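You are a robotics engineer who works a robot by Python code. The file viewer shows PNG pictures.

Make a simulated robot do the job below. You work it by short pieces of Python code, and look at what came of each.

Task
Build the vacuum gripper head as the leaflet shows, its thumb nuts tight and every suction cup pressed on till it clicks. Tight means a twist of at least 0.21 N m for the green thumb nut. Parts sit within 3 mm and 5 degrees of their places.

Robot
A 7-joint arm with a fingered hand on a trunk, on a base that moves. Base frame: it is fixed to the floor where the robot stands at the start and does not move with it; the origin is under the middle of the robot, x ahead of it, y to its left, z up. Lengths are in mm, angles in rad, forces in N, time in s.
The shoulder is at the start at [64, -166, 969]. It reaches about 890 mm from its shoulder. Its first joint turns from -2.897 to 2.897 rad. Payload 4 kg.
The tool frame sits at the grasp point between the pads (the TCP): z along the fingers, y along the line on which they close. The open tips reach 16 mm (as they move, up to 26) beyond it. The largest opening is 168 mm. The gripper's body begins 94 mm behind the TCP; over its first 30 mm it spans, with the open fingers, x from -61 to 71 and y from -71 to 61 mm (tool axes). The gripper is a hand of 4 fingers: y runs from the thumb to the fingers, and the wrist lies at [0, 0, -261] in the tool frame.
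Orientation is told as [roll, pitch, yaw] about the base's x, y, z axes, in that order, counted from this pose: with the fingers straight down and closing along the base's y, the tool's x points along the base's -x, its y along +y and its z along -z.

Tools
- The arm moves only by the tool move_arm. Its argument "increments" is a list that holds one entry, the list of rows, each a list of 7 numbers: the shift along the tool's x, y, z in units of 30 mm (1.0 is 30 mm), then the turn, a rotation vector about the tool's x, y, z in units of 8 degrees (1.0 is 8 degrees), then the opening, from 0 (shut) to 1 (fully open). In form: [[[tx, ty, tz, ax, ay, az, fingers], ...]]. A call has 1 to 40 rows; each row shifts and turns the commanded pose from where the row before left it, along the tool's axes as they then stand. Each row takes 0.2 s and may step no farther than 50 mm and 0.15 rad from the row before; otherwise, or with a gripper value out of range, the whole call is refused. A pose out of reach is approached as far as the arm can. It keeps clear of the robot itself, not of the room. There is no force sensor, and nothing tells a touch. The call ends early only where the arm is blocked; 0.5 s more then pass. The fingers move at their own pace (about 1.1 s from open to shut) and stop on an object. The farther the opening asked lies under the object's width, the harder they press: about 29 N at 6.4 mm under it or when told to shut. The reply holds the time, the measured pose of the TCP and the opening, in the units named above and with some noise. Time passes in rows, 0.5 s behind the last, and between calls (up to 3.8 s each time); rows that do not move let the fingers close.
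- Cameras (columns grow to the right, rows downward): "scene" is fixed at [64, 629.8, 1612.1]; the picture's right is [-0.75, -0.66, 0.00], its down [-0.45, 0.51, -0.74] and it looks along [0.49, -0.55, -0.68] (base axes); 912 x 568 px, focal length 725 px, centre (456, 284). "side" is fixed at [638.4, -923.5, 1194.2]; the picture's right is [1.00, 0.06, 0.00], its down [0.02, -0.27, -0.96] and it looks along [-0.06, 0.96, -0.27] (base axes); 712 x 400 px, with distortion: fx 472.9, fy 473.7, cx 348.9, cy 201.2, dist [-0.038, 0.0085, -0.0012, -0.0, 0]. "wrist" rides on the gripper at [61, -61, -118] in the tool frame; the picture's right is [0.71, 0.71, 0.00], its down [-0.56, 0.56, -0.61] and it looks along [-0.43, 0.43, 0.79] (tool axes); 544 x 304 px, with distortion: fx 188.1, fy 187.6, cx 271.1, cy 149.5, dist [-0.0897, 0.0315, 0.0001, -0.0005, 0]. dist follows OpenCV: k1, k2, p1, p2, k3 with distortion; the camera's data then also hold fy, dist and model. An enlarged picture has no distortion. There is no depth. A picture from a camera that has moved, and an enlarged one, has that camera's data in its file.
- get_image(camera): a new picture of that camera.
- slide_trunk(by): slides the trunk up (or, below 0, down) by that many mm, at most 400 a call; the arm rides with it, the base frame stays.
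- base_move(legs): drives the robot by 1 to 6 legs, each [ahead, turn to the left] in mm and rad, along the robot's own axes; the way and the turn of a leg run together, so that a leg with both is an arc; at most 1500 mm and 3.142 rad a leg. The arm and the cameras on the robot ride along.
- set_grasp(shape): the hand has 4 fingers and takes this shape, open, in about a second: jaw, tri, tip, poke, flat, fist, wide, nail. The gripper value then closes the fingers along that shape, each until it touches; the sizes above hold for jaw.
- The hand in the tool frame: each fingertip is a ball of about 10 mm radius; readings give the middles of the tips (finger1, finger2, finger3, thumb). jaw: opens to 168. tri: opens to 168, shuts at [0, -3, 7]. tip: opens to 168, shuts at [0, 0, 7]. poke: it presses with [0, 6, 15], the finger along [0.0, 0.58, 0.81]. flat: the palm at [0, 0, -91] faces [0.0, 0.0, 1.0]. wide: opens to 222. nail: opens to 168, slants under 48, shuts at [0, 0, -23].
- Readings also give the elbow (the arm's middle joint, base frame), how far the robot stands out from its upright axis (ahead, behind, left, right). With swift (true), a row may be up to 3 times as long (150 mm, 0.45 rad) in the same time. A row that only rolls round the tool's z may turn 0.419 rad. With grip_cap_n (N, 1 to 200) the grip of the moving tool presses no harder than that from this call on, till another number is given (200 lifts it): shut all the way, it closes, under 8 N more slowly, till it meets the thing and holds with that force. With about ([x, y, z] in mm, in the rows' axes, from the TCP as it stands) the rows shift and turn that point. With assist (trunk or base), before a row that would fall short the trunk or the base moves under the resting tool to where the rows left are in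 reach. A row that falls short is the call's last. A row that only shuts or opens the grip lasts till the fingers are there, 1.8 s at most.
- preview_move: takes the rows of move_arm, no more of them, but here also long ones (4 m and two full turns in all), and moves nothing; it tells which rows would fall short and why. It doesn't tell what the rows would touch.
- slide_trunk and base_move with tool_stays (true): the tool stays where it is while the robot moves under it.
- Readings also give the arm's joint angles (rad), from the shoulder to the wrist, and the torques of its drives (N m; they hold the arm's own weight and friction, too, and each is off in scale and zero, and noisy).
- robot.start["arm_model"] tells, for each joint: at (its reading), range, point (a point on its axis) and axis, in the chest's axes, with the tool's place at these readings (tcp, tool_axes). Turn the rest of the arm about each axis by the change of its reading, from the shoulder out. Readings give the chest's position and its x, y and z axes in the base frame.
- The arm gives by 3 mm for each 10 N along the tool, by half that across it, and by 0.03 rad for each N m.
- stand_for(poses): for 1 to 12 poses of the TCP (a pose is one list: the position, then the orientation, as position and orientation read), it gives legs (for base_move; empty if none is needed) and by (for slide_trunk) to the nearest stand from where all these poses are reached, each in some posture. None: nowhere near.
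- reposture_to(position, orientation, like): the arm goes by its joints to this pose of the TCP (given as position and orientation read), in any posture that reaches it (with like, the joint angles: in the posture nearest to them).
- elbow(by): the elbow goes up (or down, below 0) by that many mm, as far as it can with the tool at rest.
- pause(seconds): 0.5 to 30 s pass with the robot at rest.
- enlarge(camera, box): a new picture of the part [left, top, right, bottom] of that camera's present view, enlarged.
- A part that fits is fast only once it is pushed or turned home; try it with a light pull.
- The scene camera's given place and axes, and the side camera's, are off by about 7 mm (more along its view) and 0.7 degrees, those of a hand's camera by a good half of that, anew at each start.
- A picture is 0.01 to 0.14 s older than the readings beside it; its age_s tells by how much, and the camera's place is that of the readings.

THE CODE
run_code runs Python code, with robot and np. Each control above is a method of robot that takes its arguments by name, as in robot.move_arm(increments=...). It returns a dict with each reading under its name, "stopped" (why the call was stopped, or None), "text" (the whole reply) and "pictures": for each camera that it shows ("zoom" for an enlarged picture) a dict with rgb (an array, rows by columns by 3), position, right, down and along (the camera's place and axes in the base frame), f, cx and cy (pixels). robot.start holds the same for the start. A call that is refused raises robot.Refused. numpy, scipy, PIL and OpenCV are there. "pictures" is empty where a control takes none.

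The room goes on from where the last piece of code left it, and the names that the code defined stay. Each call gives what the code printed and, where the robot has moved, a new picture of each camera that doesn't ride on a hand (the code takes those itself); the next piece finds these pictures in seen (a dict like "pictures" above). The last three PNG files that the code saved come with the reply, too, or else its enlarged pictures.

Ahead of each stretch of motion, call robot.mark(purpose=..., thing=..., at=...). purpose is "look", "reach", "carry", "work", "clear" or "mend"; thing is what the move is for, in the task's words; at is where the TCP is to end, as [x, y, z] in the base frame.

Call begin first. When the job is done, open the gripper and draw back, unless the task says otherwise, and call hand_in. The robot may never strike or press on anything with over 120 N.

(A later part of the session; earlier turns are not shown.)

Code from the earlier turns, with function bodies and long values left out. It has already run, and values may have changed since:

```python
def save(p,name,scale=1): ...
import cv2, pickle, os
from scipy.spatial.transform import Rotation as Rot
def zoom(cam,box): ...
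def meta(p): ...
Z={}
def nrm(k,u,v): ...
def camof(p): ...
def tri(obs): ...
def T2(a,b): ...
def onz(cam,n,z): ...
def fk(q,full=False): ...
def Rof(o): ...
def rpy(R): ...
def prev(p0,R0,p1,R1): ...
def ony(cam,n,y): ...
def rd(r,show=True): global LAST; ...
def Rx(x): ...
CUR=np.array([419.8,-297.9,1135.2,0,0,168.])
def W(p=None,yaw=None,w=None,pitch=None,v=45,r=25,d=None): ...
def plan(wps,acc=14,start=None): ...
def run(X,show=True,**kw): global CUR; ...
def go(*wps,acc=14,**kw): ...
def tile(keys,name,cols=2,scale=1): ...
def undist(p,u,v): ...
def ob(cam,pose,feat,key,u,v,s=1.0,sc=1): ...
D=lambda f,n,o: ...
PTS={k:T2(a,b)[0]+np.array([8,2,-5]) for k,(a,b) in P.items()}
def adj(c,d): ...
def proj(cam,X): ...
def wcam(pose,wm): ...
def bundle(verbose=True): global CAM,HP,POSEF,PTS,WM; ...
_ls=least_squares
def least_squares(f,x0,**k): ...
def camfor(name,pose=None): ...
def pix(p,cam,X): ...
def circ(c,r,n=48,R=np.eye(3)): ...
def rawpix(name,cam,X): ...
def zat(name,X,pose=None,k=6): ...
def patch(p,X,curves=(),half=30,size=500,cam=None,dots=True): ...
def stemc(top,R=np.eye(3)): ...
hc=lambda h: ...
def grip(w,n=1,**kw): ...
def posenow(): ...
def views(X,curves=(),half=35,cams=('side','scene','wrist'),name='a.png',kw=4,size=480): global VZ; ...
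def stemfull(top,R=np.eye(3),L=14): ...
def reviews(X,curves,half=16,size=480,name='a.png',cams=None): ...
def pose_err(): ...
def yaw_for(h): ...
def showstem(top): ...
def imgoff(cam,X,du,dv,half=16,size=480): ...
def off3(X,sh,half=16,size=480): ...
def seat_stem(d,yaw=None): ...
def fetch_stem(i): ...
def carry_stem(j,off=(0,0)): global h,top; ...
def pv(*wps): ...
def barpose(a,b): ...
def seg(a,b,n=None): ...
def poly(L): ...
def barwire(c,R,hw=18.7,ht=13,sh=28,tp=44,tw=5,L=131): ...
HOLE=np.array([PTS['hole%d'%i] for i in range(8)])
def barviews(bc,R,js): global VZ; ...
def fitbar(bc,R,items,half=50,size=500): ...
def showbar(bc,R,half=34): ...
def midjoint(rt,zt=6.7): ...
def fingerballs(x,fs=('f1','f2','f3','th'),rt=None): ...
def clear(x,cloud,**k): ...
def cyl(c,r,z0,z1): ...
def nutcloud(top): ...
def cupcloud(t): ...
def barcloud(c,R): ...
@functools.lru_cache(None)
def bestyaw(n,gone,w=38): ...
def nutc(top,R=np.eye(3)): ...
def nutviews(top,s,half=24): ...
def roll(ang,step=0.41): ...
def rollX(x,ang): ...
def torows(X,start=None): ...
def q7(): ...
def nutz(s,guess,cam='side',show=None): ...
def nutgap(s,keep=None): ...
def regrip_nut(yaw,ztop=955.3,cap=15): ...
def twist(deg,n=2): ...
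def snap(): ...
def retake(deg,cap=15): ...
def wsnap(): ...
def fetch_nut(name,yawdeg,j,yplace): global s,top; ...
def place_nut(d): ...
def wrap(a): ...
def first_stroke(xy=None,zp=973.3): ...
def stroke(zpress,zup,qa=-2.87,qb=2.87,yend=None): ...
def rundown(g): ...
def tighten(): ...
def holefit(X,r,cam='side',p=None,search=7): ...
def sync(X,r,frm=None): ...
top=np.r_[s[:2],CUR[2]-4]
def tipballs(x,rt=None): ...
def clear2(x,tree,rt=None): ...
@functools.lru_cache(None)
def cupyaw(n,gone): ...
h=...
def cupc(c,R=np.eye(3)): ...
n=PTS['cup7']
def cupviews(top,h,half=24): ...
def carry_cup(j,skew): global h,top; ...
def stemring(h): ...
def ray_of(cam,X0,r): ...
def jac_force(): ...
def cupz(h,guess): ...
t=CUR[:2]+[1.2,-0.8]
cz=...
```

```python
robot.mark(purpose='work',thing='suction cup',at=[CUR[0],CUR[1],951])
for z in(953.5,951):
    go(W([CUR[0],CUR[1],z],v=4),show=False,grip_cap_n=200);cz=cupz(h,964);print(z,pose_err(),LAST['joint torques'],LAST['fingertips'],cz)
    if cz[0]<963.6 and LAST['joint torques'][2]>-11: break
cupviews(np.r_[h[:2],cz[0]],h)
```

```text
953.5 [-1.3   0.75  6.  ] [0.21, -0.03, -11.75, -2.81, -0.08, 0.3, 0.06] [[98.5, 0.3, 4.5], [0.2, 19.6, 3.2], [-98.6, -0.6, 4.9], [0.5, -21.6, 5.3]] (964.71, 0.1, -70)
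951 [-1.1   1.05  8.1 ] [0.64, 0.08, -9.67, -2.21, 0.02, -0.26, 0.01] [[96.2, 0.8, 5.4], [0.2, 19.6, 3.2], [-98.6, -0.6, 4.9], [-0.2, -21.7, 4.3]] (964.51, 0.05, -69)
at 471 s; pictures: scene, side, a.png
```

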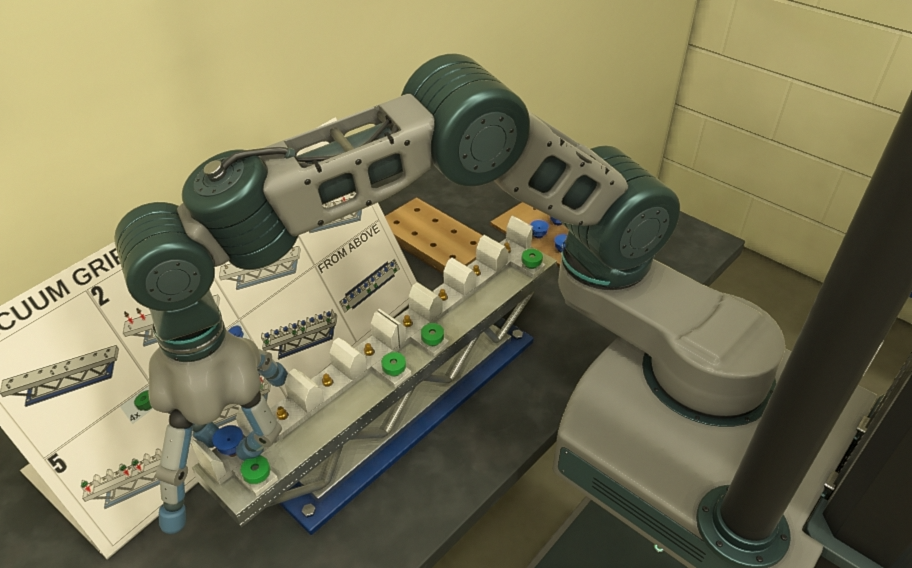

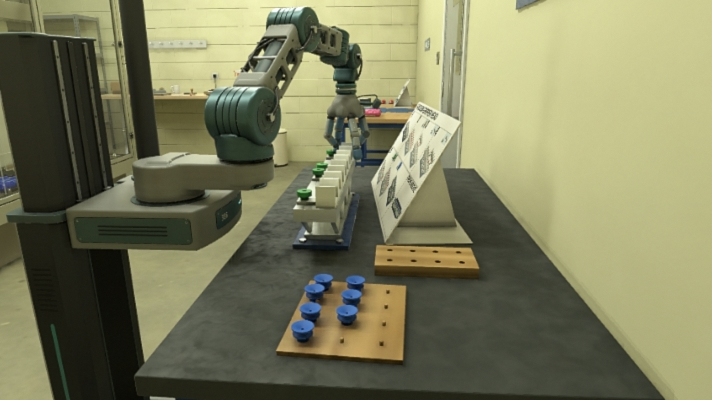

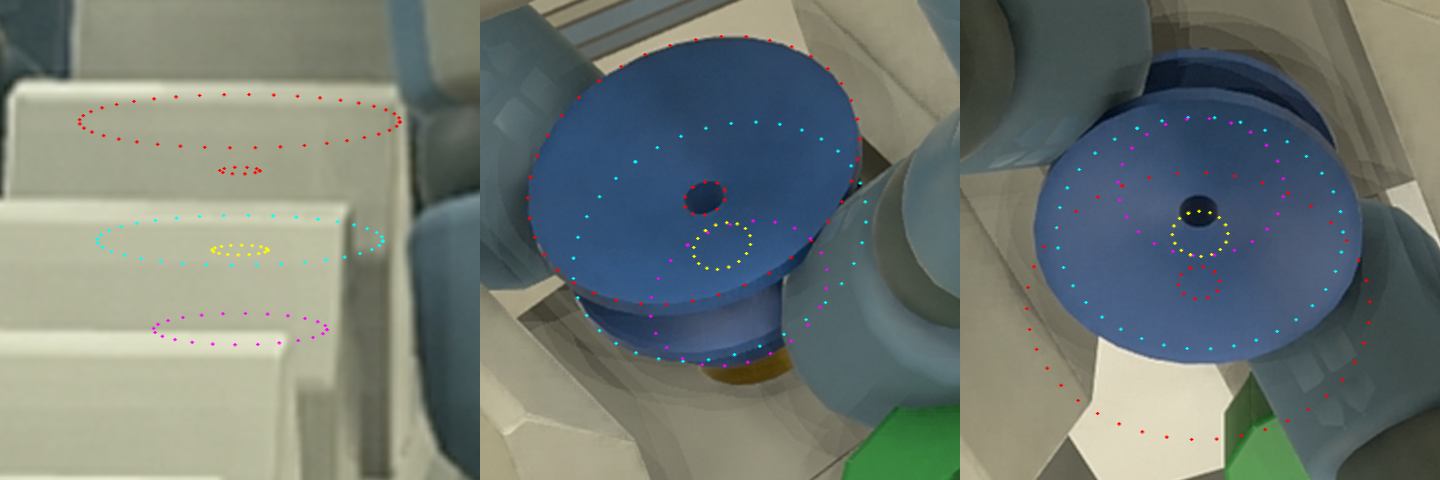

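```python
robot.mark(purpose='work',thing='suction cup',at=[CUR[0],CUR[1],963])
go(W([CUR[0],CUR[1],963],v=5),show=False);cz=cupz(h,964);print(pose_err(),LAST['joint torques'],LAST['fingertips'],cz)
Z['si_stems']['cam']=CAM['side'];tp=PTS['stem1']
a=patch(Z['si_stems'],tp-[0,0,8],[circ(tp,2.8,16),circ(tp-[0,0,8],5,24),circ(tp-[0,0,9],6,24)],12,500)
hh=HOLE[5];b=patch(zat('scene',hh+[0,0,14]),hh+[0,0,14],[circ(hh+[0,0,22],2.8,16),circ(hh+[0,0,14],5,24),circ(hh+[0,0,13],6,24)],12,500)
tile([a,b],'a.png')
```

```text
[-2.5   0.65 -1.7 ] [-0.55, 0.55, -20.2, -8.02, -0.11, 0.04, 0.07] [[96.2, 0.8, 5.4], [-0.3, 19.0, 5.4], [-98.6, -0.6, 4.9], [-0.2, -21.7, 4.3]] (964.91, 0.26, -71)
at 472 s; pictures: scene, side, a.png
```

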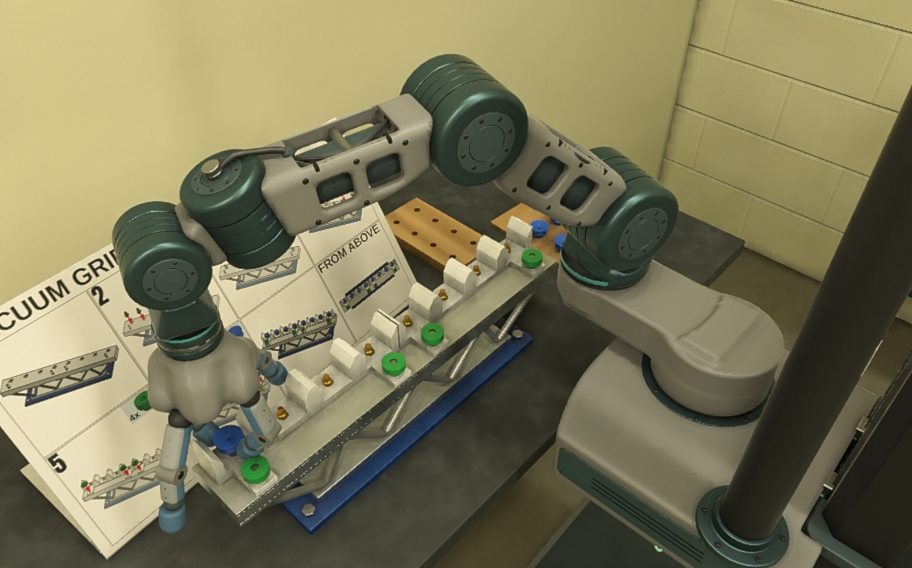

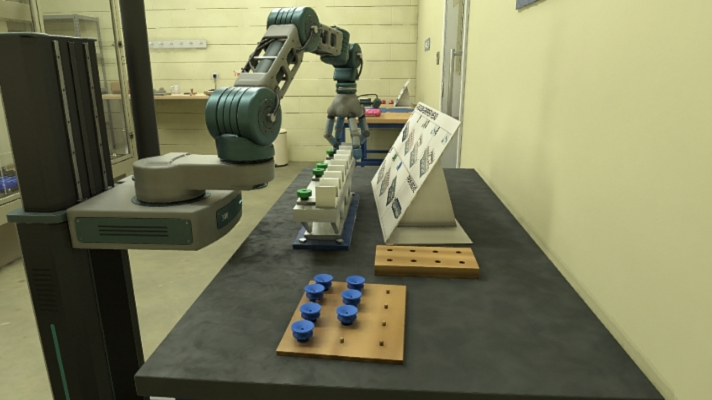

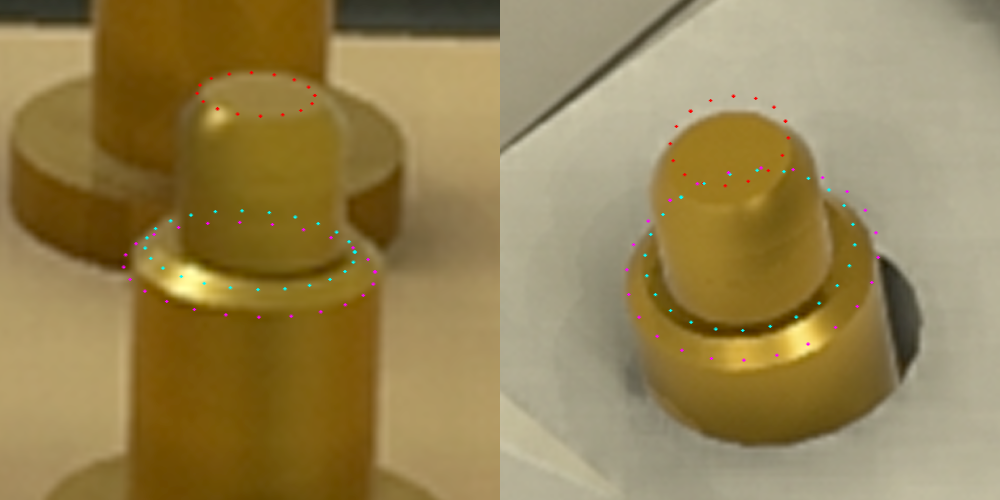

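```python
def leave_cup(name,yawdeg,zneutral=None,shift=0):
    global n
    x=CUR.copy();A=[];ty=-Rx(x)[:,1] if Rx(x)[0,1]<0 else Rx(x)[:,1]
    if zneutral is not None: x[2]=zneutral
    x[5]=38;x[:3]+=ty*shift;robot.mark(purpose='clear',thing='suction cup',at=[x[0],x[1],1011])
    run([x,x],show=False);print('open',LAST['width'],LAST['fingertips']);assert LAST['width']>35
    here=CUR[:3].copy();n=PTS[name];y=np.radians(yawdeg);y0=CUR[3]
    wp=[W([here[0],here[1],1012],v=22,r=16)]
    if here[1]>130: wp.append(W([566,60,1012],r=60,w=46))
    wp+=[W([590,-205,1005],r=50,yaw=y0+(y-y0)*0.5,w=46),W([n[0],n[1],915],yaw=y,r=25),W([n[0],n[1],877],v=22)]
    X=plan(wp);pr=robot.preview_move(increments=[torows(X)])['text'].split('\n')[0];assert pr.startswith('every'),pr
    robot.mark(purpose='reach',thing='suction cup',at=[n[0],n[1],853.6])
    run(X,show=False);print(LAST['fingertips'],LAST['joint angles']);sync(n,2.0,here)
leave_cup('cup3',40,zneutral=961.5,shift=1.5)
print(cupz(HOLE[7],964.5))
```

```text
open 36.0 [[96.2, 0.8, 5.4], [-0.2, 23.5, 5.6], [-98.6, -0.6, 4.9], [0.2, -24.5, 4.8]]
[[124.3, 0.2, -12.3], [-0.6, 32.4, 7.2], [-124.0, -0.3, -13.3], [0.0, -34.4, 6.9]] [1.482, -0.948, 0.419, 1.977, -0.003, 0.745, -2.803]
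sync: wrist says hand is off by [1.7 0.1] reading [ 1.65 -0.37  0.3 ] contrast -137
yaw fix 0.0015
(964.52, 0.32, -156)
at 479 s; pictures: scene, side, 592_zoom.png, 593_zoom.png
```

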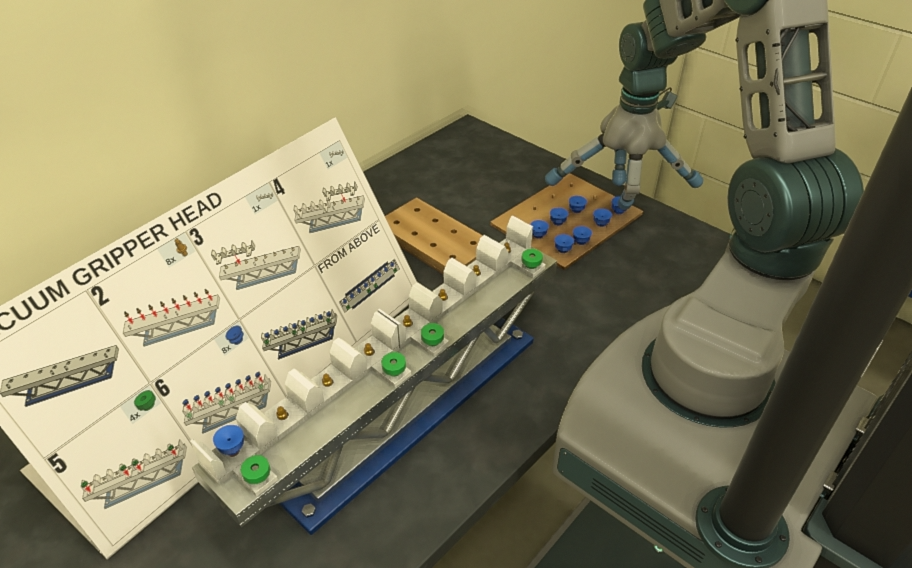

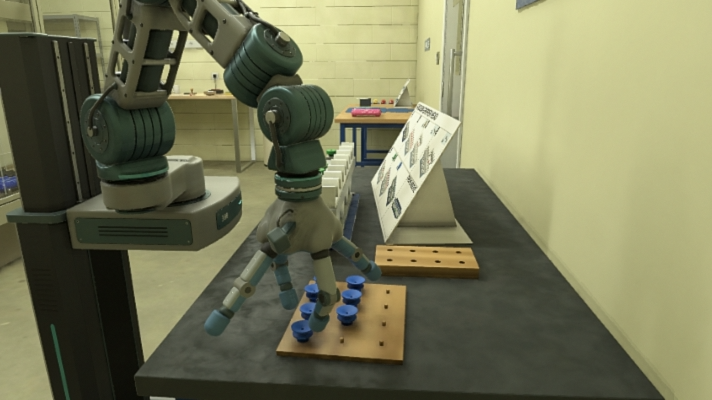

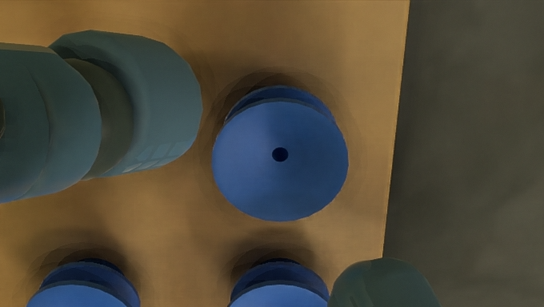

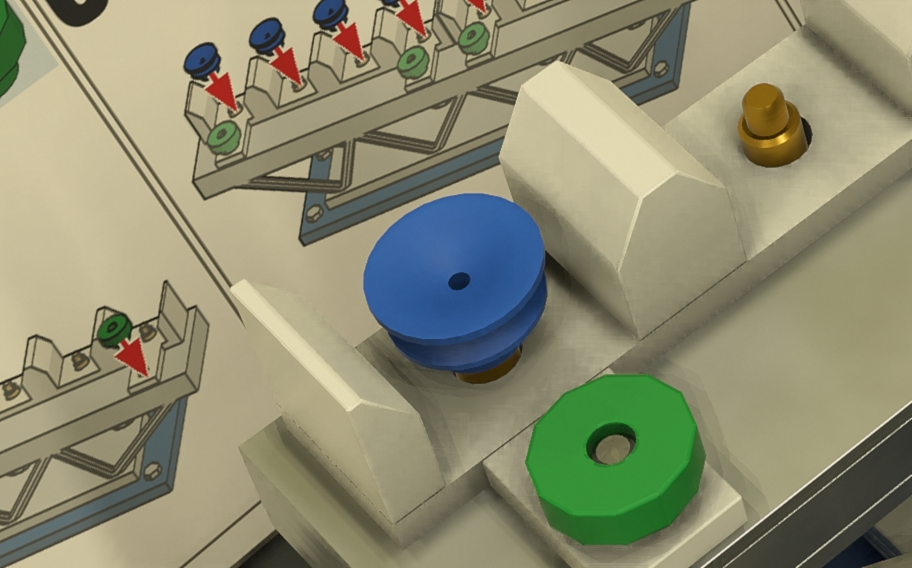

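```python
def pick_cup():
    robot.mark(purpose='reach',thing='suction cup',at=[n[0],n[1],854.0])
    go(W([n[0],n[1],868],v=10,r=3),W([n[0],n[1],854.0],v=10),show=False);print('at cup',pose_err())
    grip(0,show=False,grip_cap_n=200);print('grip',LAST['width'],LAST['fingertips'])
    views(n,cupc(n+[0,0,5]),half=30,kw=3,name='s.png',size=360,cams=('side','wrist'))
    assert 24<LAST['width']<36
def cupviews(top,h,half=24):
    global VZ;VZ={}
    for c in('side','scene','wrist'): VZ[c]=zat(c,top-[0,0,12],posenow(),k=4 if c=='wrist' else 6)
    showcup(top,h)
def stemring(h): return [np.vstack([circ(h+[0,0,13],6,24),circ(h+[0,0,8],6,24)])]
def showcup(top,h,half=24):
    tile([patch(VZ[c],top-[0,0,12 if c=='side' else 18],cupc(top)+stemring(h),half+(0 if c=='side' else 6),480) for c in VZ],'a.png',3)
pick_cup();carry_cup(6,22)
```

```text
at cup [-0.95 -0.07 -0.9 ]
grip 28.8 [[114.2, 0.1, -5.1], [0.1, 21.7, 5.6], [-115.1, 0.1, -5.2], [0.1, -20.8, 4.8]]
n 29 cmd [557.99 381.84 982.     1.93   0.     0.  ] err [-1.09  1.46  1.1 ]
t 487.5 p [556.9, 383.3, 983.1] o [-0.003, 0.001, 1.933] w 28.6 stop None 
  q [0.209, -1.389, 0.552, 1.353, 0.007, 1.236, -2.332] tq [0.18, -0.49, -15.92, -5.86, -0.09, -0.11, 0.09] 
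  tips [[97.0, 0.1, 4.6], [-0.6, 21.6, 5.6], [-98.4, 0.1, 4.8], [0.1, -20.8, 4.8]] chest [159.6, 0.4, 1098.7]
at 488 s; pictures: scene, side, s.png, a.png
```

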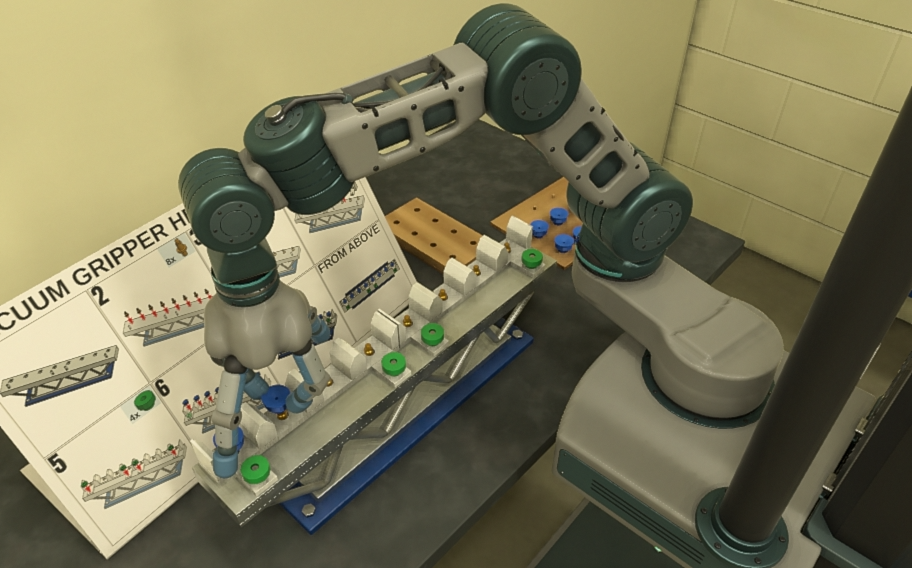

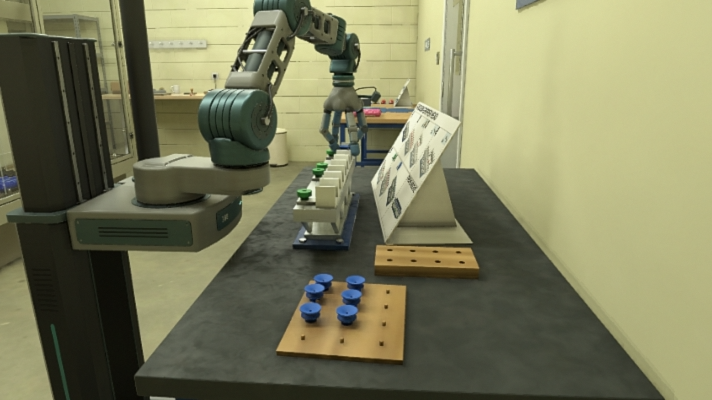

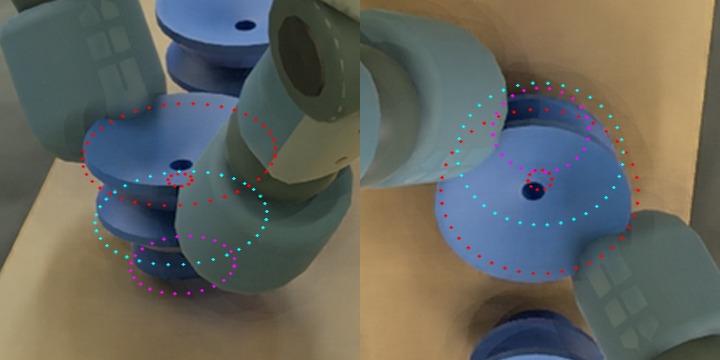

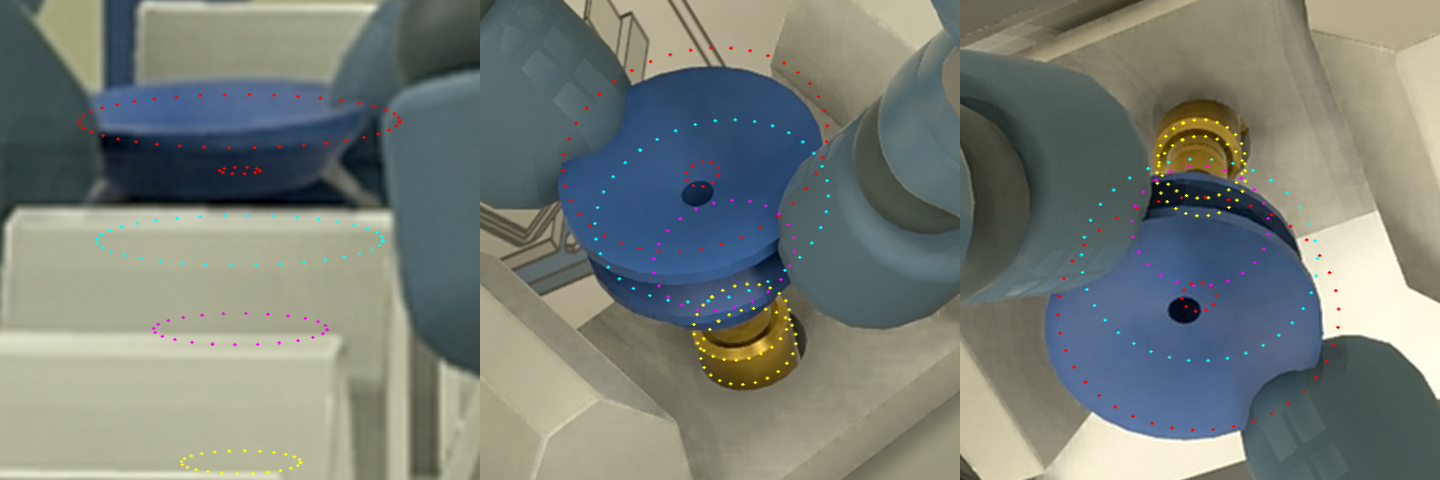

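```python
def feat(p,kind):
    key='F'+kind
    if key not in p:
        im=cv2.GaussianBlur(p['rgb'].astype(np.float32),(0,0),0.8);S=im.sum(2)+30
        p[key]=((im[...,2]-im[...,1])/S if kind=='b' else (im[...,0]-im[...,2])/S).astype(np.float32)
    return p[key]
def edge_search(p,cam,Xs,Xin,kind,rng):
    "for each outline point find the outward drop of the colour feature; returns pixel, normal, ok"
    F=feat(p,kind);a=np.atleast_2d(pix(p,cam,Xs));tn=np.gradient(a,axis=0);nr=np.c_[tn[:,1],-tn[:,0]];nr/=np.linalg.norm(nr,axis=1)[:,None]
    nr*=np.sign(np.sum(nr*(a-pix(p,cam,Xin)),1))[:,None]
    sc=p['f']/((Xin-cam[0])@cam[1][2]);ts=np.arange(-rng-0.6,rng+0.61,0.05)*sc
    uv=a[:,None]+nr[:,None]*ts[None,:,None]-0.5
    v=cv2.remap(F,uv[...,0].astype(np.float32),uv[...,1].astype(np.float32),cv2.INTER_LINEAR,borderMode=cv2.BORDER_REPLICATE)
    k=np.r_[np.ones(10),0,-np.ones(10)]/10;g=np.array([np.correlate(r_,k,'same') for r_ in v]);g[:,:12]=0;g[:,-12:]=0
    i=g.argmax(1);return a+nr*ts[i][:,None],nr,g.max(1)>0.06,sc
def arc(c,R,r,z,az): return c+np.c_[r*np.cos(az),r*np.sin(az),np.full(len(az),z)]@R.T
def fitcup(top,h,verbose=True):
    x=np.zeros(10);fy=CUR[3]+np.pi/2
    def st(x): return top+x[:3],Rot.from_rotvec([x[3],x[4],0]).as_matrix(),h+[x[5],x[6],0],{c:((VZ[c]['cam'][0]+x[7:10],VZ[c]['cam'][1]) if c=='wrist' else VZ[c]['cam']) for c in VZ}
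    holes={c:proj(VZ[c]['cam'],holefit(top-[0,0,5],2.0,p=VZ[c],search=6)[0]) for c in('scene','wrist')}
    E=[]
    for it,rng in enumerate((None,3,2,1.2,0.8)):
        E=[]
        if rng:
            c,R,hs,cams=st(x)
            for cam in cams:
                a0=np.arctan2(*(cams[cam][0]-c)[[1,0]])
                L=[('b',16,0,a0+np.radians(np.linspace(100,260,33)))] if cam!='side' else [('b',16,0,a0+np.radians(np.linspace(130,230,21)))]
                if cam!='side': L+=[('b',14.3,-12,a0+np.radians(np.linspace(-70,70,29))),('y',6,8,a0+np.radians(np.linspace(-60,60,17)))]
                for kind,r_,z,az in L:
                    Xs=arc(c,R,r_,z,az) if kind=='b' else arc(hs,np.eye(3),r_,z,az);Xin=c+R@[0,0,z] if kind=='b' else hs+[0,0,z]
                    uv,nr,ok,sc=edge_search(VZ[cam],cams[cam],Xs,Xin,kind,rng if kind=='b' else rng+0.5)
                    if kind=='b': ok&=np.abs(np.sin(az-fy))>0.66
                    if ok.any(): E.append((cam,kind,r_,z,az[ok],uv[ok],nr[ok],sc))
        def res(x):
            c,R,hs,cams=st(x);r=[]
            for cam,o in holes.items():
                X=c+R@[0,0,-5];r+=list((proj(cams[cam],X)-o)*((X-cams[cam][0])@cams[cam][1][2])/0.06)
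            for cam,kind,r_,z,az,uv,nr,sc in E:
                Xs=arc(c,R,r_,z,az) if kind=='b' else arc(hs,np.eye(3),r_,z,az)
                r+=list(np.sum((np.atleast_2d(pix(VZ[cam],cams[cam],Xs))-uv)*nr,1)/sc/0.25)
            return np.r_[r,x[3:5]/0.1,x[5:7]/0.3,(x[7:10]-pose_err())/1.2]
        so=_ls(res,x,loss='cauchy' if it>1 else 'soft_l1');x=so.x
    c,R,hs,cams=st(x);bot=c+R@[0,0,-21]
    if verbose: print('cup',x[:3],'tilt deg',np.degrees(x[3:5]),'stem',x[5:7],'hand',x[7:10],'bottom-stem',(bot-hs)[:2],'rms',round(float(np.sqrt(np.median(so.fun**2))*0.25),2),[(e[0],e[1],e[3],len(e[4])) for e in E])
    tile([patch(VZ[k],c-[0,0,12 if k=='side' else 18],cupc(c,R)+stemring(hs),24 if k=='side' else 30,480,cam=cams[k]) for k in VZ],'a.png',3)
    return c,R,hs,x
cf=fitcup(top,h)
```

```text
cup [-4.25  3.34  1.47] tilt deg [-2.61 -3.32] stem [-1.13  0.03] hand [-3.47  0.91  0.73] bottom-stem [-1.91  2.36] rms 0.08 [('side', 'b', 0, 9), ('scene', 'b', 0, 18), ('scene', 'b', -12, 16), ('scene', 'y', 8, 17), ('wrist', 'b', 0, 18), ('wrist', 'b', -12, 16), ('wrist', 'y', 8, 17)]
at 488 s; pictures: a.png
```

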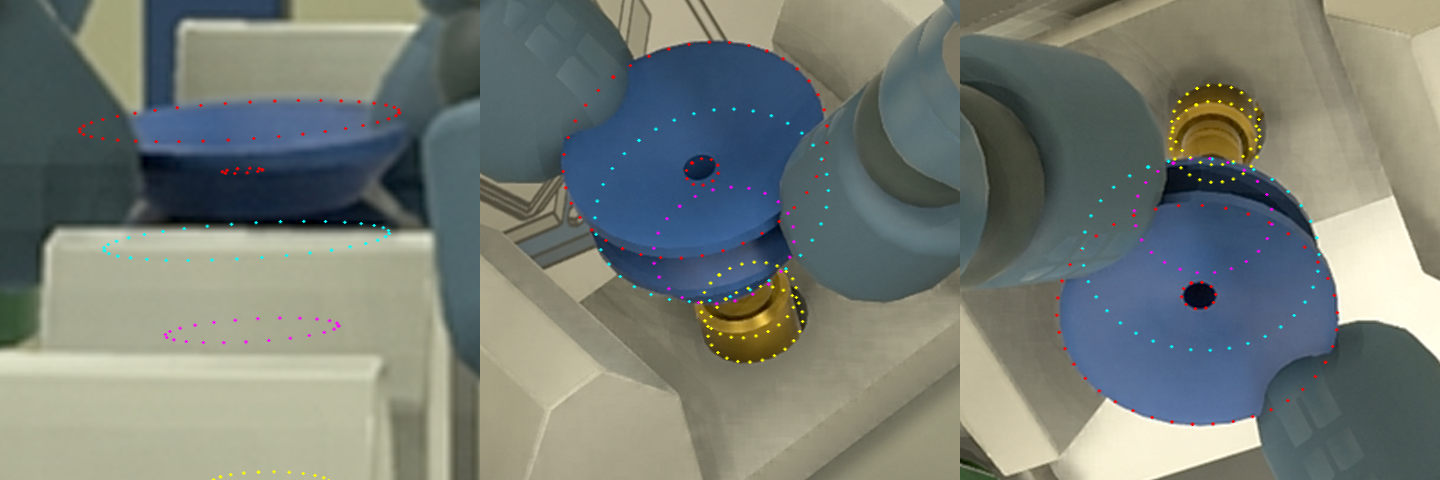

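```python
def feat(p,kind):
    key='F'+kind
    if key not in p:
        im=cv2.GaussianBlur(p['rgb'].astype(np.float32),(0,0),0.8);S=im.sum(2)+30
        p[key]={'b':(im[...,2]-im[...,1])/S,'y':(im[...,0]-im[...,2])/S,'l':np.log(S)*0.3}[kind].astype(np.float32)
    return p[key]
# model check on an upright tray cup
c0=PTS['cup2']+[0,0,5];pp={'side':zat('side',c0-[0,0,8]),'scene':Z['sc_cups']}
for k,p in pp.items():
    cam=CAM[k];a0=np.arctan2(*(cam[0]-c0)[[1,0]])
    for nm,kind,r_,z,az in[('farrim','b',16,0,np.linspace(100,260,9)),('nearrim','l',16,0,np.linspace(-50,50,7)),('fold','b',14.3,-12,np.linspace(-80,80,9))]:
        Xs=arc(c0,np.eye(3),r_,z,a0+np.radians(az));uv,nr,ok,sc=edge_search(p,cam,Xs,c0+[0,0,z],kind,1.0)
        print(k,nm,np.sum((uv-pix(p,cam,Xs))*nr,1)/sc,ok.astype(int))
tile([patch(p,c0-[0,0,10],cupc(c0),20,600) for p in pp.values()],'a.png')
```

```text
side farrim [ 0.    0.25  0.3  -0.55  0.3  -0.05 -0.05 -0.1  -0.1 ] [1 1 1 0 1 1 1 1 1]
side nearrim [0.05 0.05 0.05 0.1  0.05 0.   0.  ] [1 1 1 1 1 1 1]
side fold [-0.05 -0.1   0.05 -0.15  0.05 -0.25 -0.05 -0.2  -0.3 ] [1 1 1 0 0 0 1 1 1]
scene farrim [ 0.1   0.2   0.15  0.   -0.15 -0.1  -0.1  -0.15 -0.05] [1 1 1 1 1 1 1 1 1]
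scene nearrim [0.2  0.25 0.2  0.2  0.25 0.25 0.15] [1 1 0 0 1 0 1]
scene fold [-0.05  0.25  0.45 -0.35 -1.6  -0.3   0.55  0.25 -0.05] [1 1 1 0 0 0 1 1 1]
at 488 s; pictures: a.png
```

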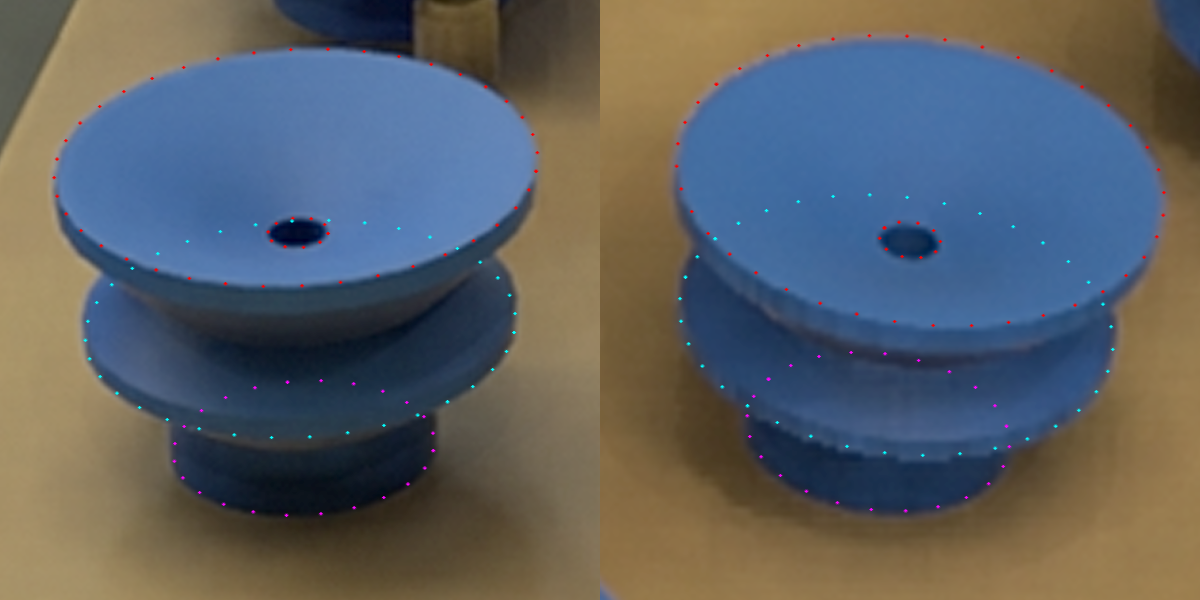

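```python
def fitcup(top,h,verbose=True):
    x=np.zeros(8);fy=CUR[3]+np.pi/2
    def st(x): return top+x[:3],Rot.from_rotvec([x[3],x[4],0]).as_matrix(),{c:((VZ[c]['cam'][0]+x[5:8],VZ[c]['cam'][1]) if c=='wrist' else VZ[c]['cam']) for c in VZ}
    holes={}
    for c in('scene','wrist'):
        Y,ct=holefit(top-[0,0,5],2.0,p=VZ[c],search=6)
        if ct<-40: holes[c]=proj(VZ[c]['cam'],Y)
    for it,rng in enumerate((None,3,2.5,1.8,1.2,0.8)):
        E=[]
        if rng:
            c,R,cams=st(x)
            for cam in cams:
                a0=np.arctan2(*(cams[cam][0]-c)[[1,0]]);A=lambda a,b,n:a0+np.radians(np.linspace(a,b,n))
                if cam=='side': L=[('b',16,0,A(130,230,21),0.25),('l',16,0,A(-50,50,21),0.15)]
                else: L=[('b',16,0,A(100,260,33),0.25),('b',14.3,-12,A(-80,80,33),0.5)]
                if cam=='wrist': L+=[('y',6,8,A(-70,70,17),0.8)]
                for kind,r_,z,az,sg in L:
                    cup=kind!='y';Xs=arc(c,R,r_,z,az) if cup else arc(h,np.eye(3),r_,z,az);Xin=c+R@[0,0,z] if cup else h+[0,0,z]
                    uv,nr,ok,sc=edge_search(VZ[cam],cams[cam],Xs,Xin,kind,rng if cup else rng+0.5)
                    if cup: ok&=np.abs(np.sin(az-fy))>0.66
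                    if ok.any(): E.append((cam,kind,r_,z,az[ok],uv[ok],nr[ok],sc,sg))
        def res(x):
            c,R,cams=st(x);r=[]
            for cam,o in holes.items():
                X=c+R@[0,0,-5];r+=list((proj(cams[cam],X)-o)*((X-cams[cam][0])@cams[cam][1][2])/0.08)
            for cam,kind,r_,z,az,uv,nr,sc,sg in E:
                Xs=arc(c,R,r_,z,az) if kind!='y' else arc(h,np.eye(3),r_,z,az)
                r+=list(np.sum((np.atleast_2d(pix(VZ[cam],cams[cam],Xs))-uv)*nr,1)/sc/sg)
            return np.r_[r,x[3:5]/0.1,(x[5:8]-pose_err())/1.2,(x[2]-1)/2]
        so=_ls(res,x,loss='cauchy' if it>2 else 'soft_l1');x=so.x
    c,R,cams=st(x);bot=c+R@[0,0,-21]
    print('cup',x[:3],'tilt deg',np.degrees(x[3:5]),'hand',x[5:8],'bottom-stem',(bot-h)[:2],'med',round(float(np.median(np.abs(so.fun))),2),list(holes),[(e[0],e[1],e[3],len(e[4])) for e in E])
    tile([patch(VZ[k],c-[0,0,12 if k=='side' else 18],cupc(c,R)+stemring(h),24 if k=='side' else 30,480,cam=cams[k]) for k in VZ],'a.png',3)
    return c,R,x
cf=fitcup(top,h)
```

```text
cup [-3.29  2.82  0.83] tilt deg [ 0.27 -2.94] hand [-2.07  0.49  0.92] bottom-stem [-2.21  2.92] med 0.34 ['scene', 'wrist'] [('side', 'b', 0, 9), ('side', 'l', 0, 17), ('scene', 'b', 0, 18), ('scene', 'b', -12, 18), ('wrist', 'b', 0, 18), ('wrist', 'b', -12, 18), ('wrist', 'y', 8, 17)]
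at 488 s; pictures: a.png
```

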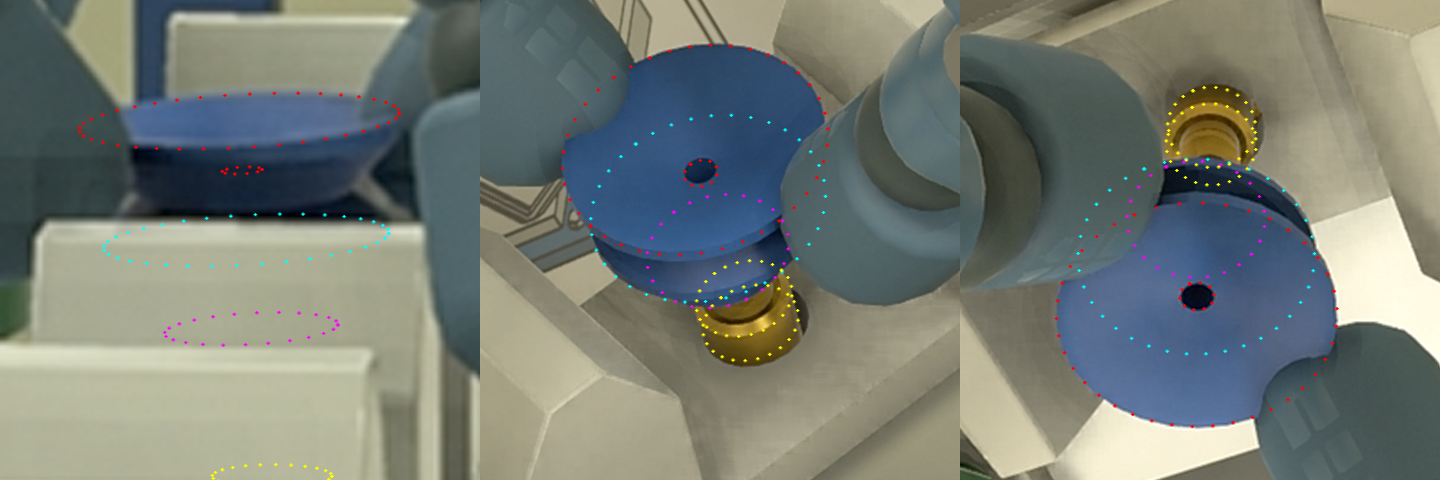

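```python
def press_cup(cf,stemoff=(0,0),fixtilt=True):
    global ZN
    c,R,x=cf;bot=c+R@[0,0,-21];dp=-x[4] if (fixtilt and abs(x[4])>0.025) else 0
    Rc=Rot.from_euler('y',dp).as_matrix()
    tgt=np.r_[h[:2]+stemoff,953.3];p=tgt+Rc@(CUR[:3]-bot)
    ZN=p[2]-(953.3-943.5)
    robot.mark(purpose='carry',thing='suction cup',at=[p[0],p[1],ZN+4])
    go(W(p,pitch=CUR[4]+dp,v=6,r=0.7),W([p[0],p[1],ZN+4.2],v=3.5),show=False);t0=LAST['joint torques'];cz=cupz(h,968);print('on',pose_err(),t0,cz)
    assert cz[0]<971 and cz[1]<1.2,cz
    robot.mark(purpose='work',thing='suction cup',at=[p[0],p[1],ZN-8])
    go(W([p[0],p[1],ZN-8],v=3.5),show=False,grip_cap_n=200);cz=cupz(h,965);print('pressed',pose_err(),LAST['joint torques'],LAST['fingertips'],cz)
    cupviews(np.r_[h[:2],cz[0]],h);return cz
cz=press_cup(cf,(-0.3,0.4))
```

```text
on [-2.19  0.28  0.4 ] [-0.24, 0.28, -14.38, -5.27, -0.16, 0.02, 0.09] (970.04, 0.12, -88)
pressed [-2.39  0.48  6.8 ] [0.15, -0.36, -8.57, -2.36, 0.09, -0.35, 0.02] [[97.0, 0.1, 4.6], [-0.1, 21.0, 4.8], [-98.4, 0.1, 4.8], [1.1, -22.9, 5.6]] (964.1, 0.39, -86)
at 490 s; pictures: scene, side, a.png
```

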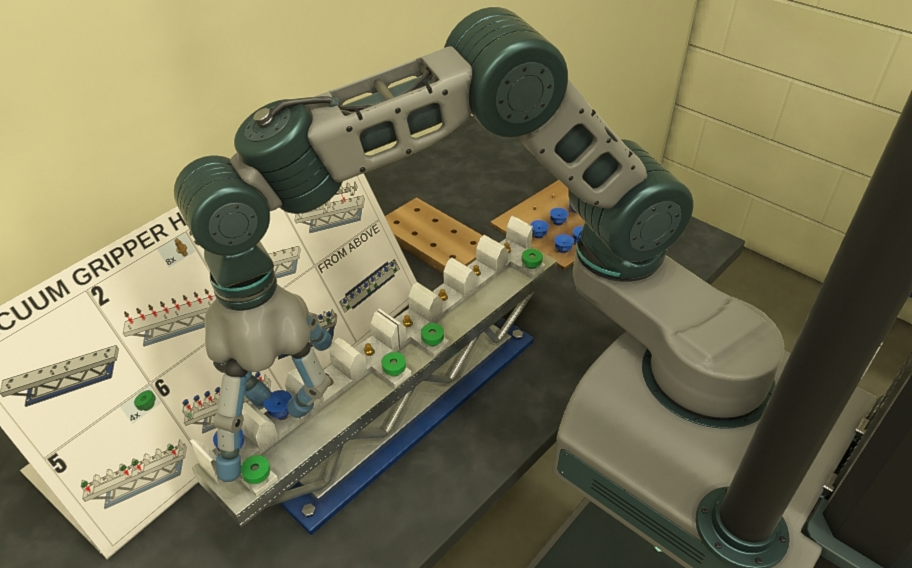

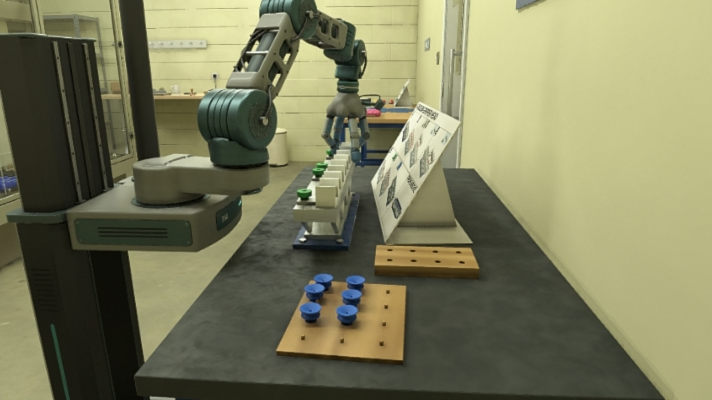

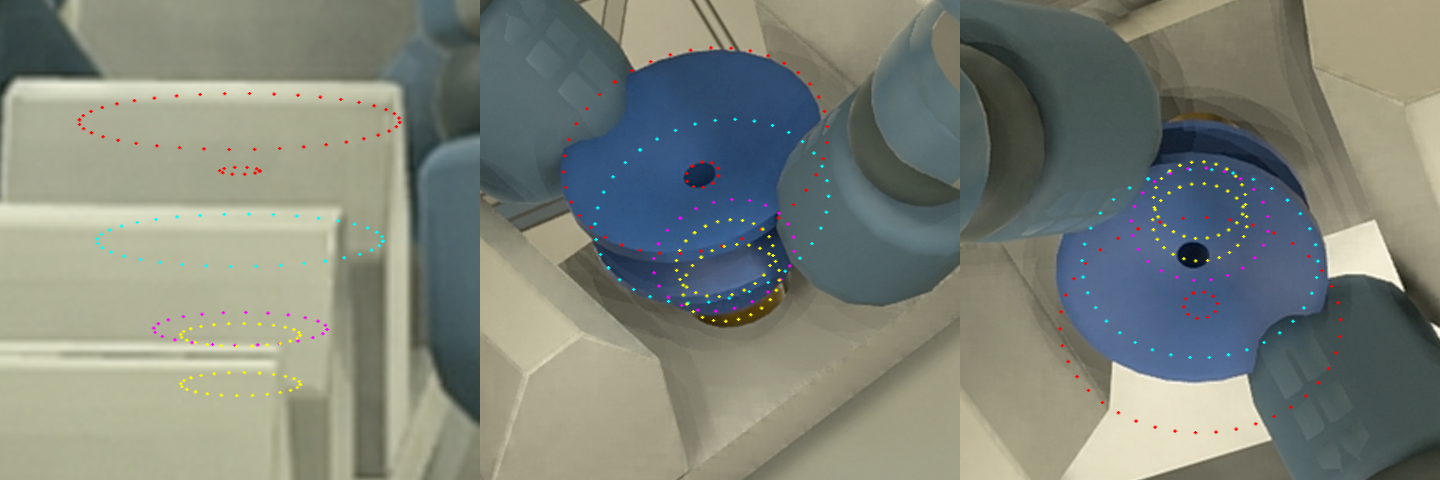

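```python
import inspect
robot.mark(purpose='work',thing='suction cup',at=[CUR[0],CUR[1],ZN+3.5])
go(W([CUR[0],CUR[1],ZN+3.5],v=5),show=False)
cz=cupz(h,964);print('pull',pose_err(),LAST['joint torques'],LAST['fingertips'],cz)
cupviews(np.r_[h[:2],cz[0]],h)
```

```text
pull [-2.89  0.08 -3.2 ] [-0.46, 0.29, -19.1, -7.91, -0.18, 0.03, 0.05] [[97.0, 0.1, 4.6], [-0.2, 19.6, 5.6], [-98.4, 0.1, 4.8], [-0.3, -22.1, 6.5]] (964.79, 0.23, -87)
at 491 s; pictures: scene, side, a.png
```

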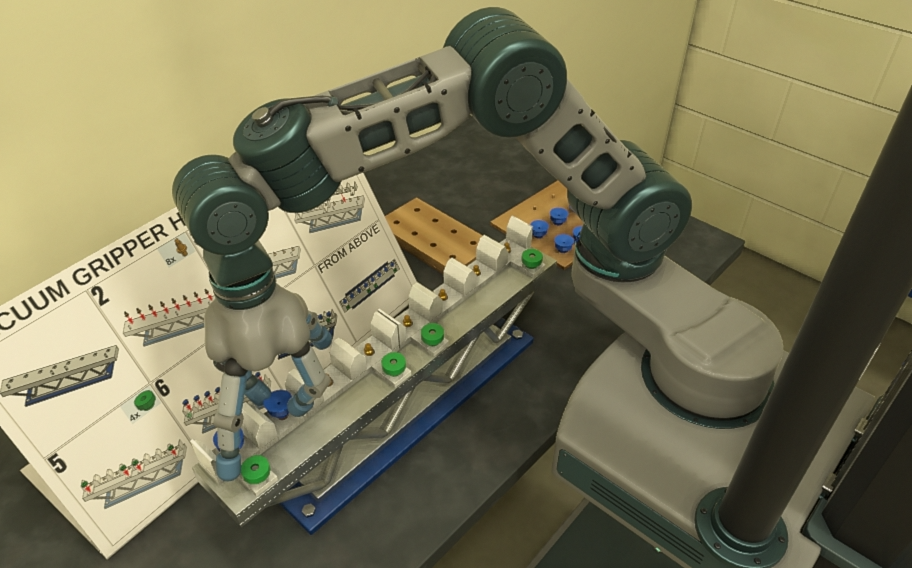

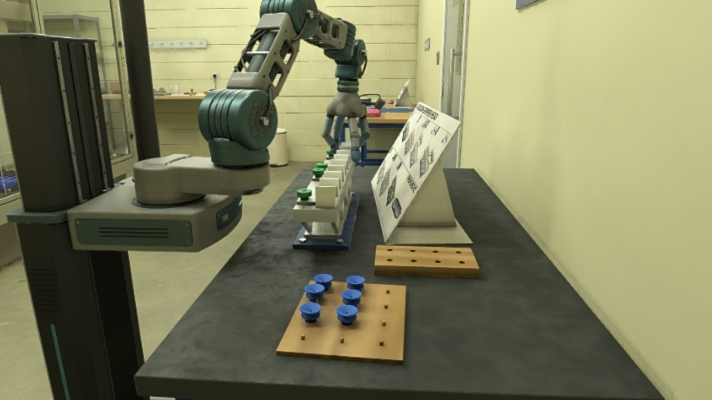

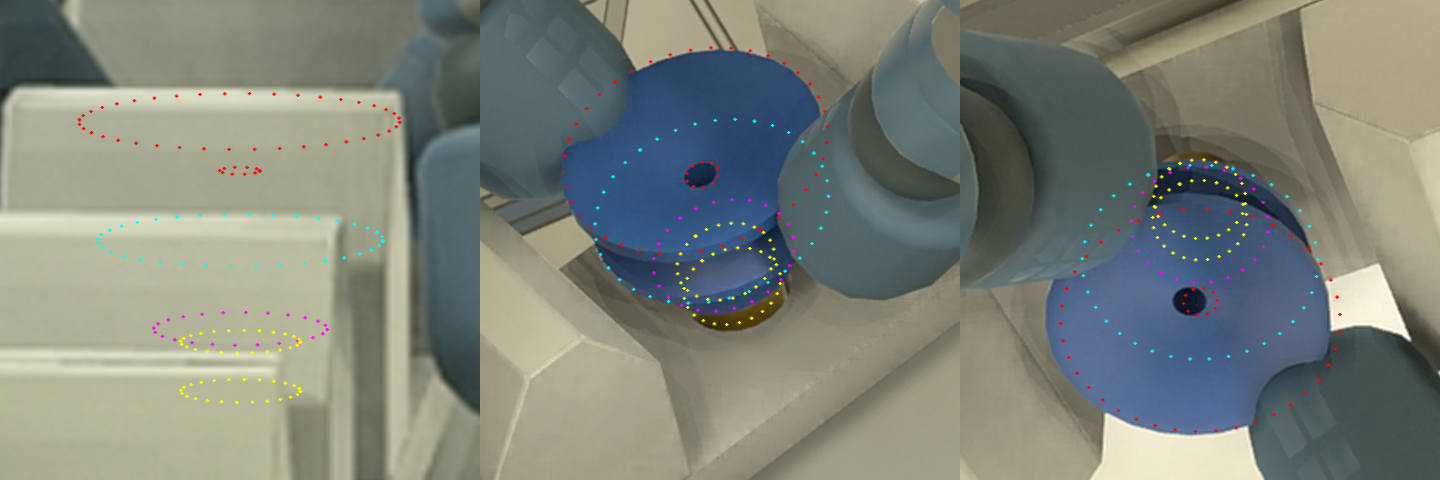

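```python
def leave_cup(name,yawdeg,zneutral=None,shift=0,wopen=40):
    global n
    x=CUR.copy();A=[];ty=-Rx(x)[:,1] if Rx(x)[0,1]<0 else Rx(x)[:,1]
    if zneutral is not None: x[2]=zneutral
    x[5]=wopen;x[:3]+=ty*shift;robot.mark(purpose='clear',thing='suction cup',at=[x[0],x[1],1011])
    run([x,x],show=False);print('open',LAST['width'],LAST['fingertips'],pose_err(),cupz(h,964.5));assert LAST['width']>35
    here=CUR[:3].copy();n=PTS[name];y=np.radians(yawdeg);y0=CUR[3]
    wp=[W([here[0],here[1],1012],v=22,r=16)]
    if here[1]>130: wp.append(W([566,60,1012],r=60,w=46,pitch=0))
    wp+=[W([590,-205,1005],r=50,yaw=y0+(y-y0)*0.5,w=46,pitch=0),W([n[0],n[1],915],yaw=y,r=25),W([n[0],n[1],877],v=22)]
    X=plan(wp);pr=robot.preview_move(increments=[torows(X)])['text'].split('\n')[0];assert pr.startswith('every'),pr
    robot.mark(purpose='reach',thing='suction cup',at=[n[0],n[1],853.6])
    run(X,show=False);print(LAST['fingertips'],LAST['joint angles'],LAST['orientation']);sync(n,2.0,here)
leave_cup('cup6',40,zneutral=ZN)
print([cupz(HOLE[j],964.5) for j in (7,6)])
views(n,cupc(n+[0,0,5]),half=40,kw=3,name='s.png',size=400,cams=('side','wrist'))
```

```text
open 37.2 [[97.0, 0.1, 4.6], [0.0, 25.6, 6.1], [-98.4, 0.1, 4.8], [0.1, -26.9, 5.9]] [-2.69  0.48  0.5 ] (964.6, 0.94, -87)
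[[123.7, 0.1, -13.0], [-0.1, 32.8, 6.9], [-123.7, -0.1, -13.3], [-0.5, -32.3, 6.5]] [1.377, -1.005, 0.466, 1.908, 0.0, 0.764, -2.641] [-0.003, -0.004, 0.698]
sync: wrist says hand is off by [-0.7 -0.5] reading [-1.8  -0.37 -0.4 ] contrast -142
yaw fix -0.0006
[(964.52, 0.32, -156), (964.6, 0.94, -152)]
at 497 s; pictures: scene, side, s.png
```

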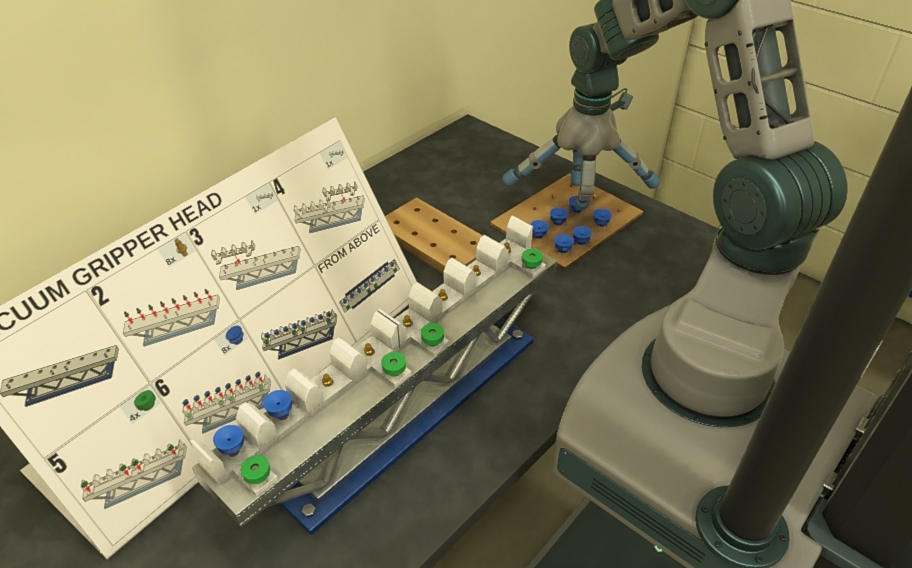

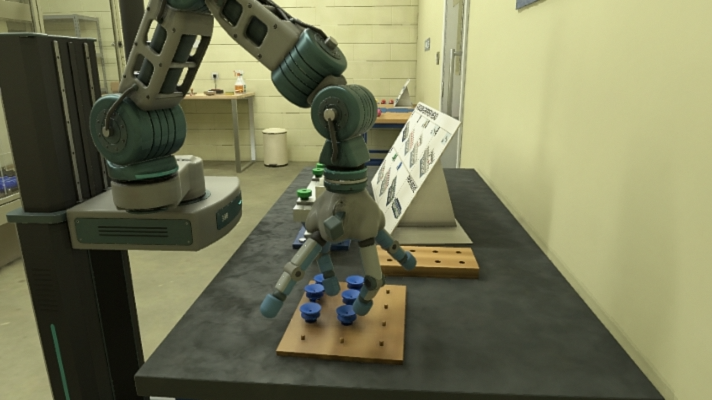

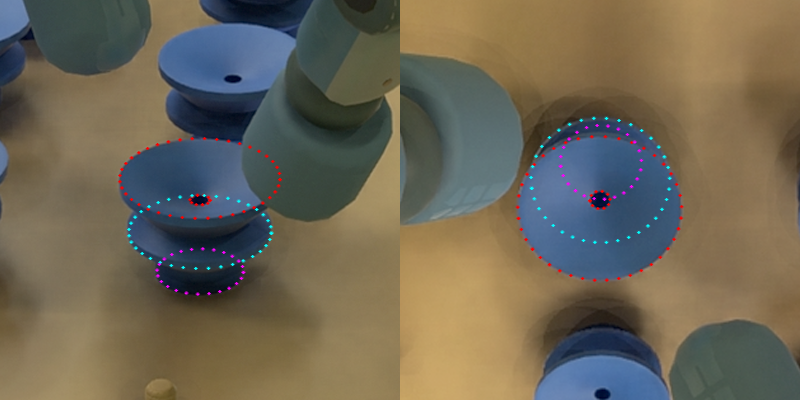

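```python
def pick_cup(cap=14):
    robot.mark(purpose='reach',thing='suction cup',at=[n[0],n[1],854.0])
    go(W([n[0],n[1],868],v=10,r=3),W([n[0],n[1],854.0],v=10),show=False);print('at cup',pose_err())
    grip(0,show=False,grip_cap_n=cap);print('grip',LAST['width'],LAST['fingertips'])
    views(n,cupc(n+[0,0,5]),half=30,kw=3,name='s.png',size=360,cams=('side','wrist'))
    assert 24<LAST['width']<36
pick_cup()
```

```text
at cup [-0.3   0.53  0.1 ]
grip 27.8 [[113.1, 1.1, -5.0], [0.2, 23.7, 6.0], [-112.2, -0.9, -4.0], [-0.4, -19.5, 5.6]]
at 500 s; pictures: scene, side, s.png
```

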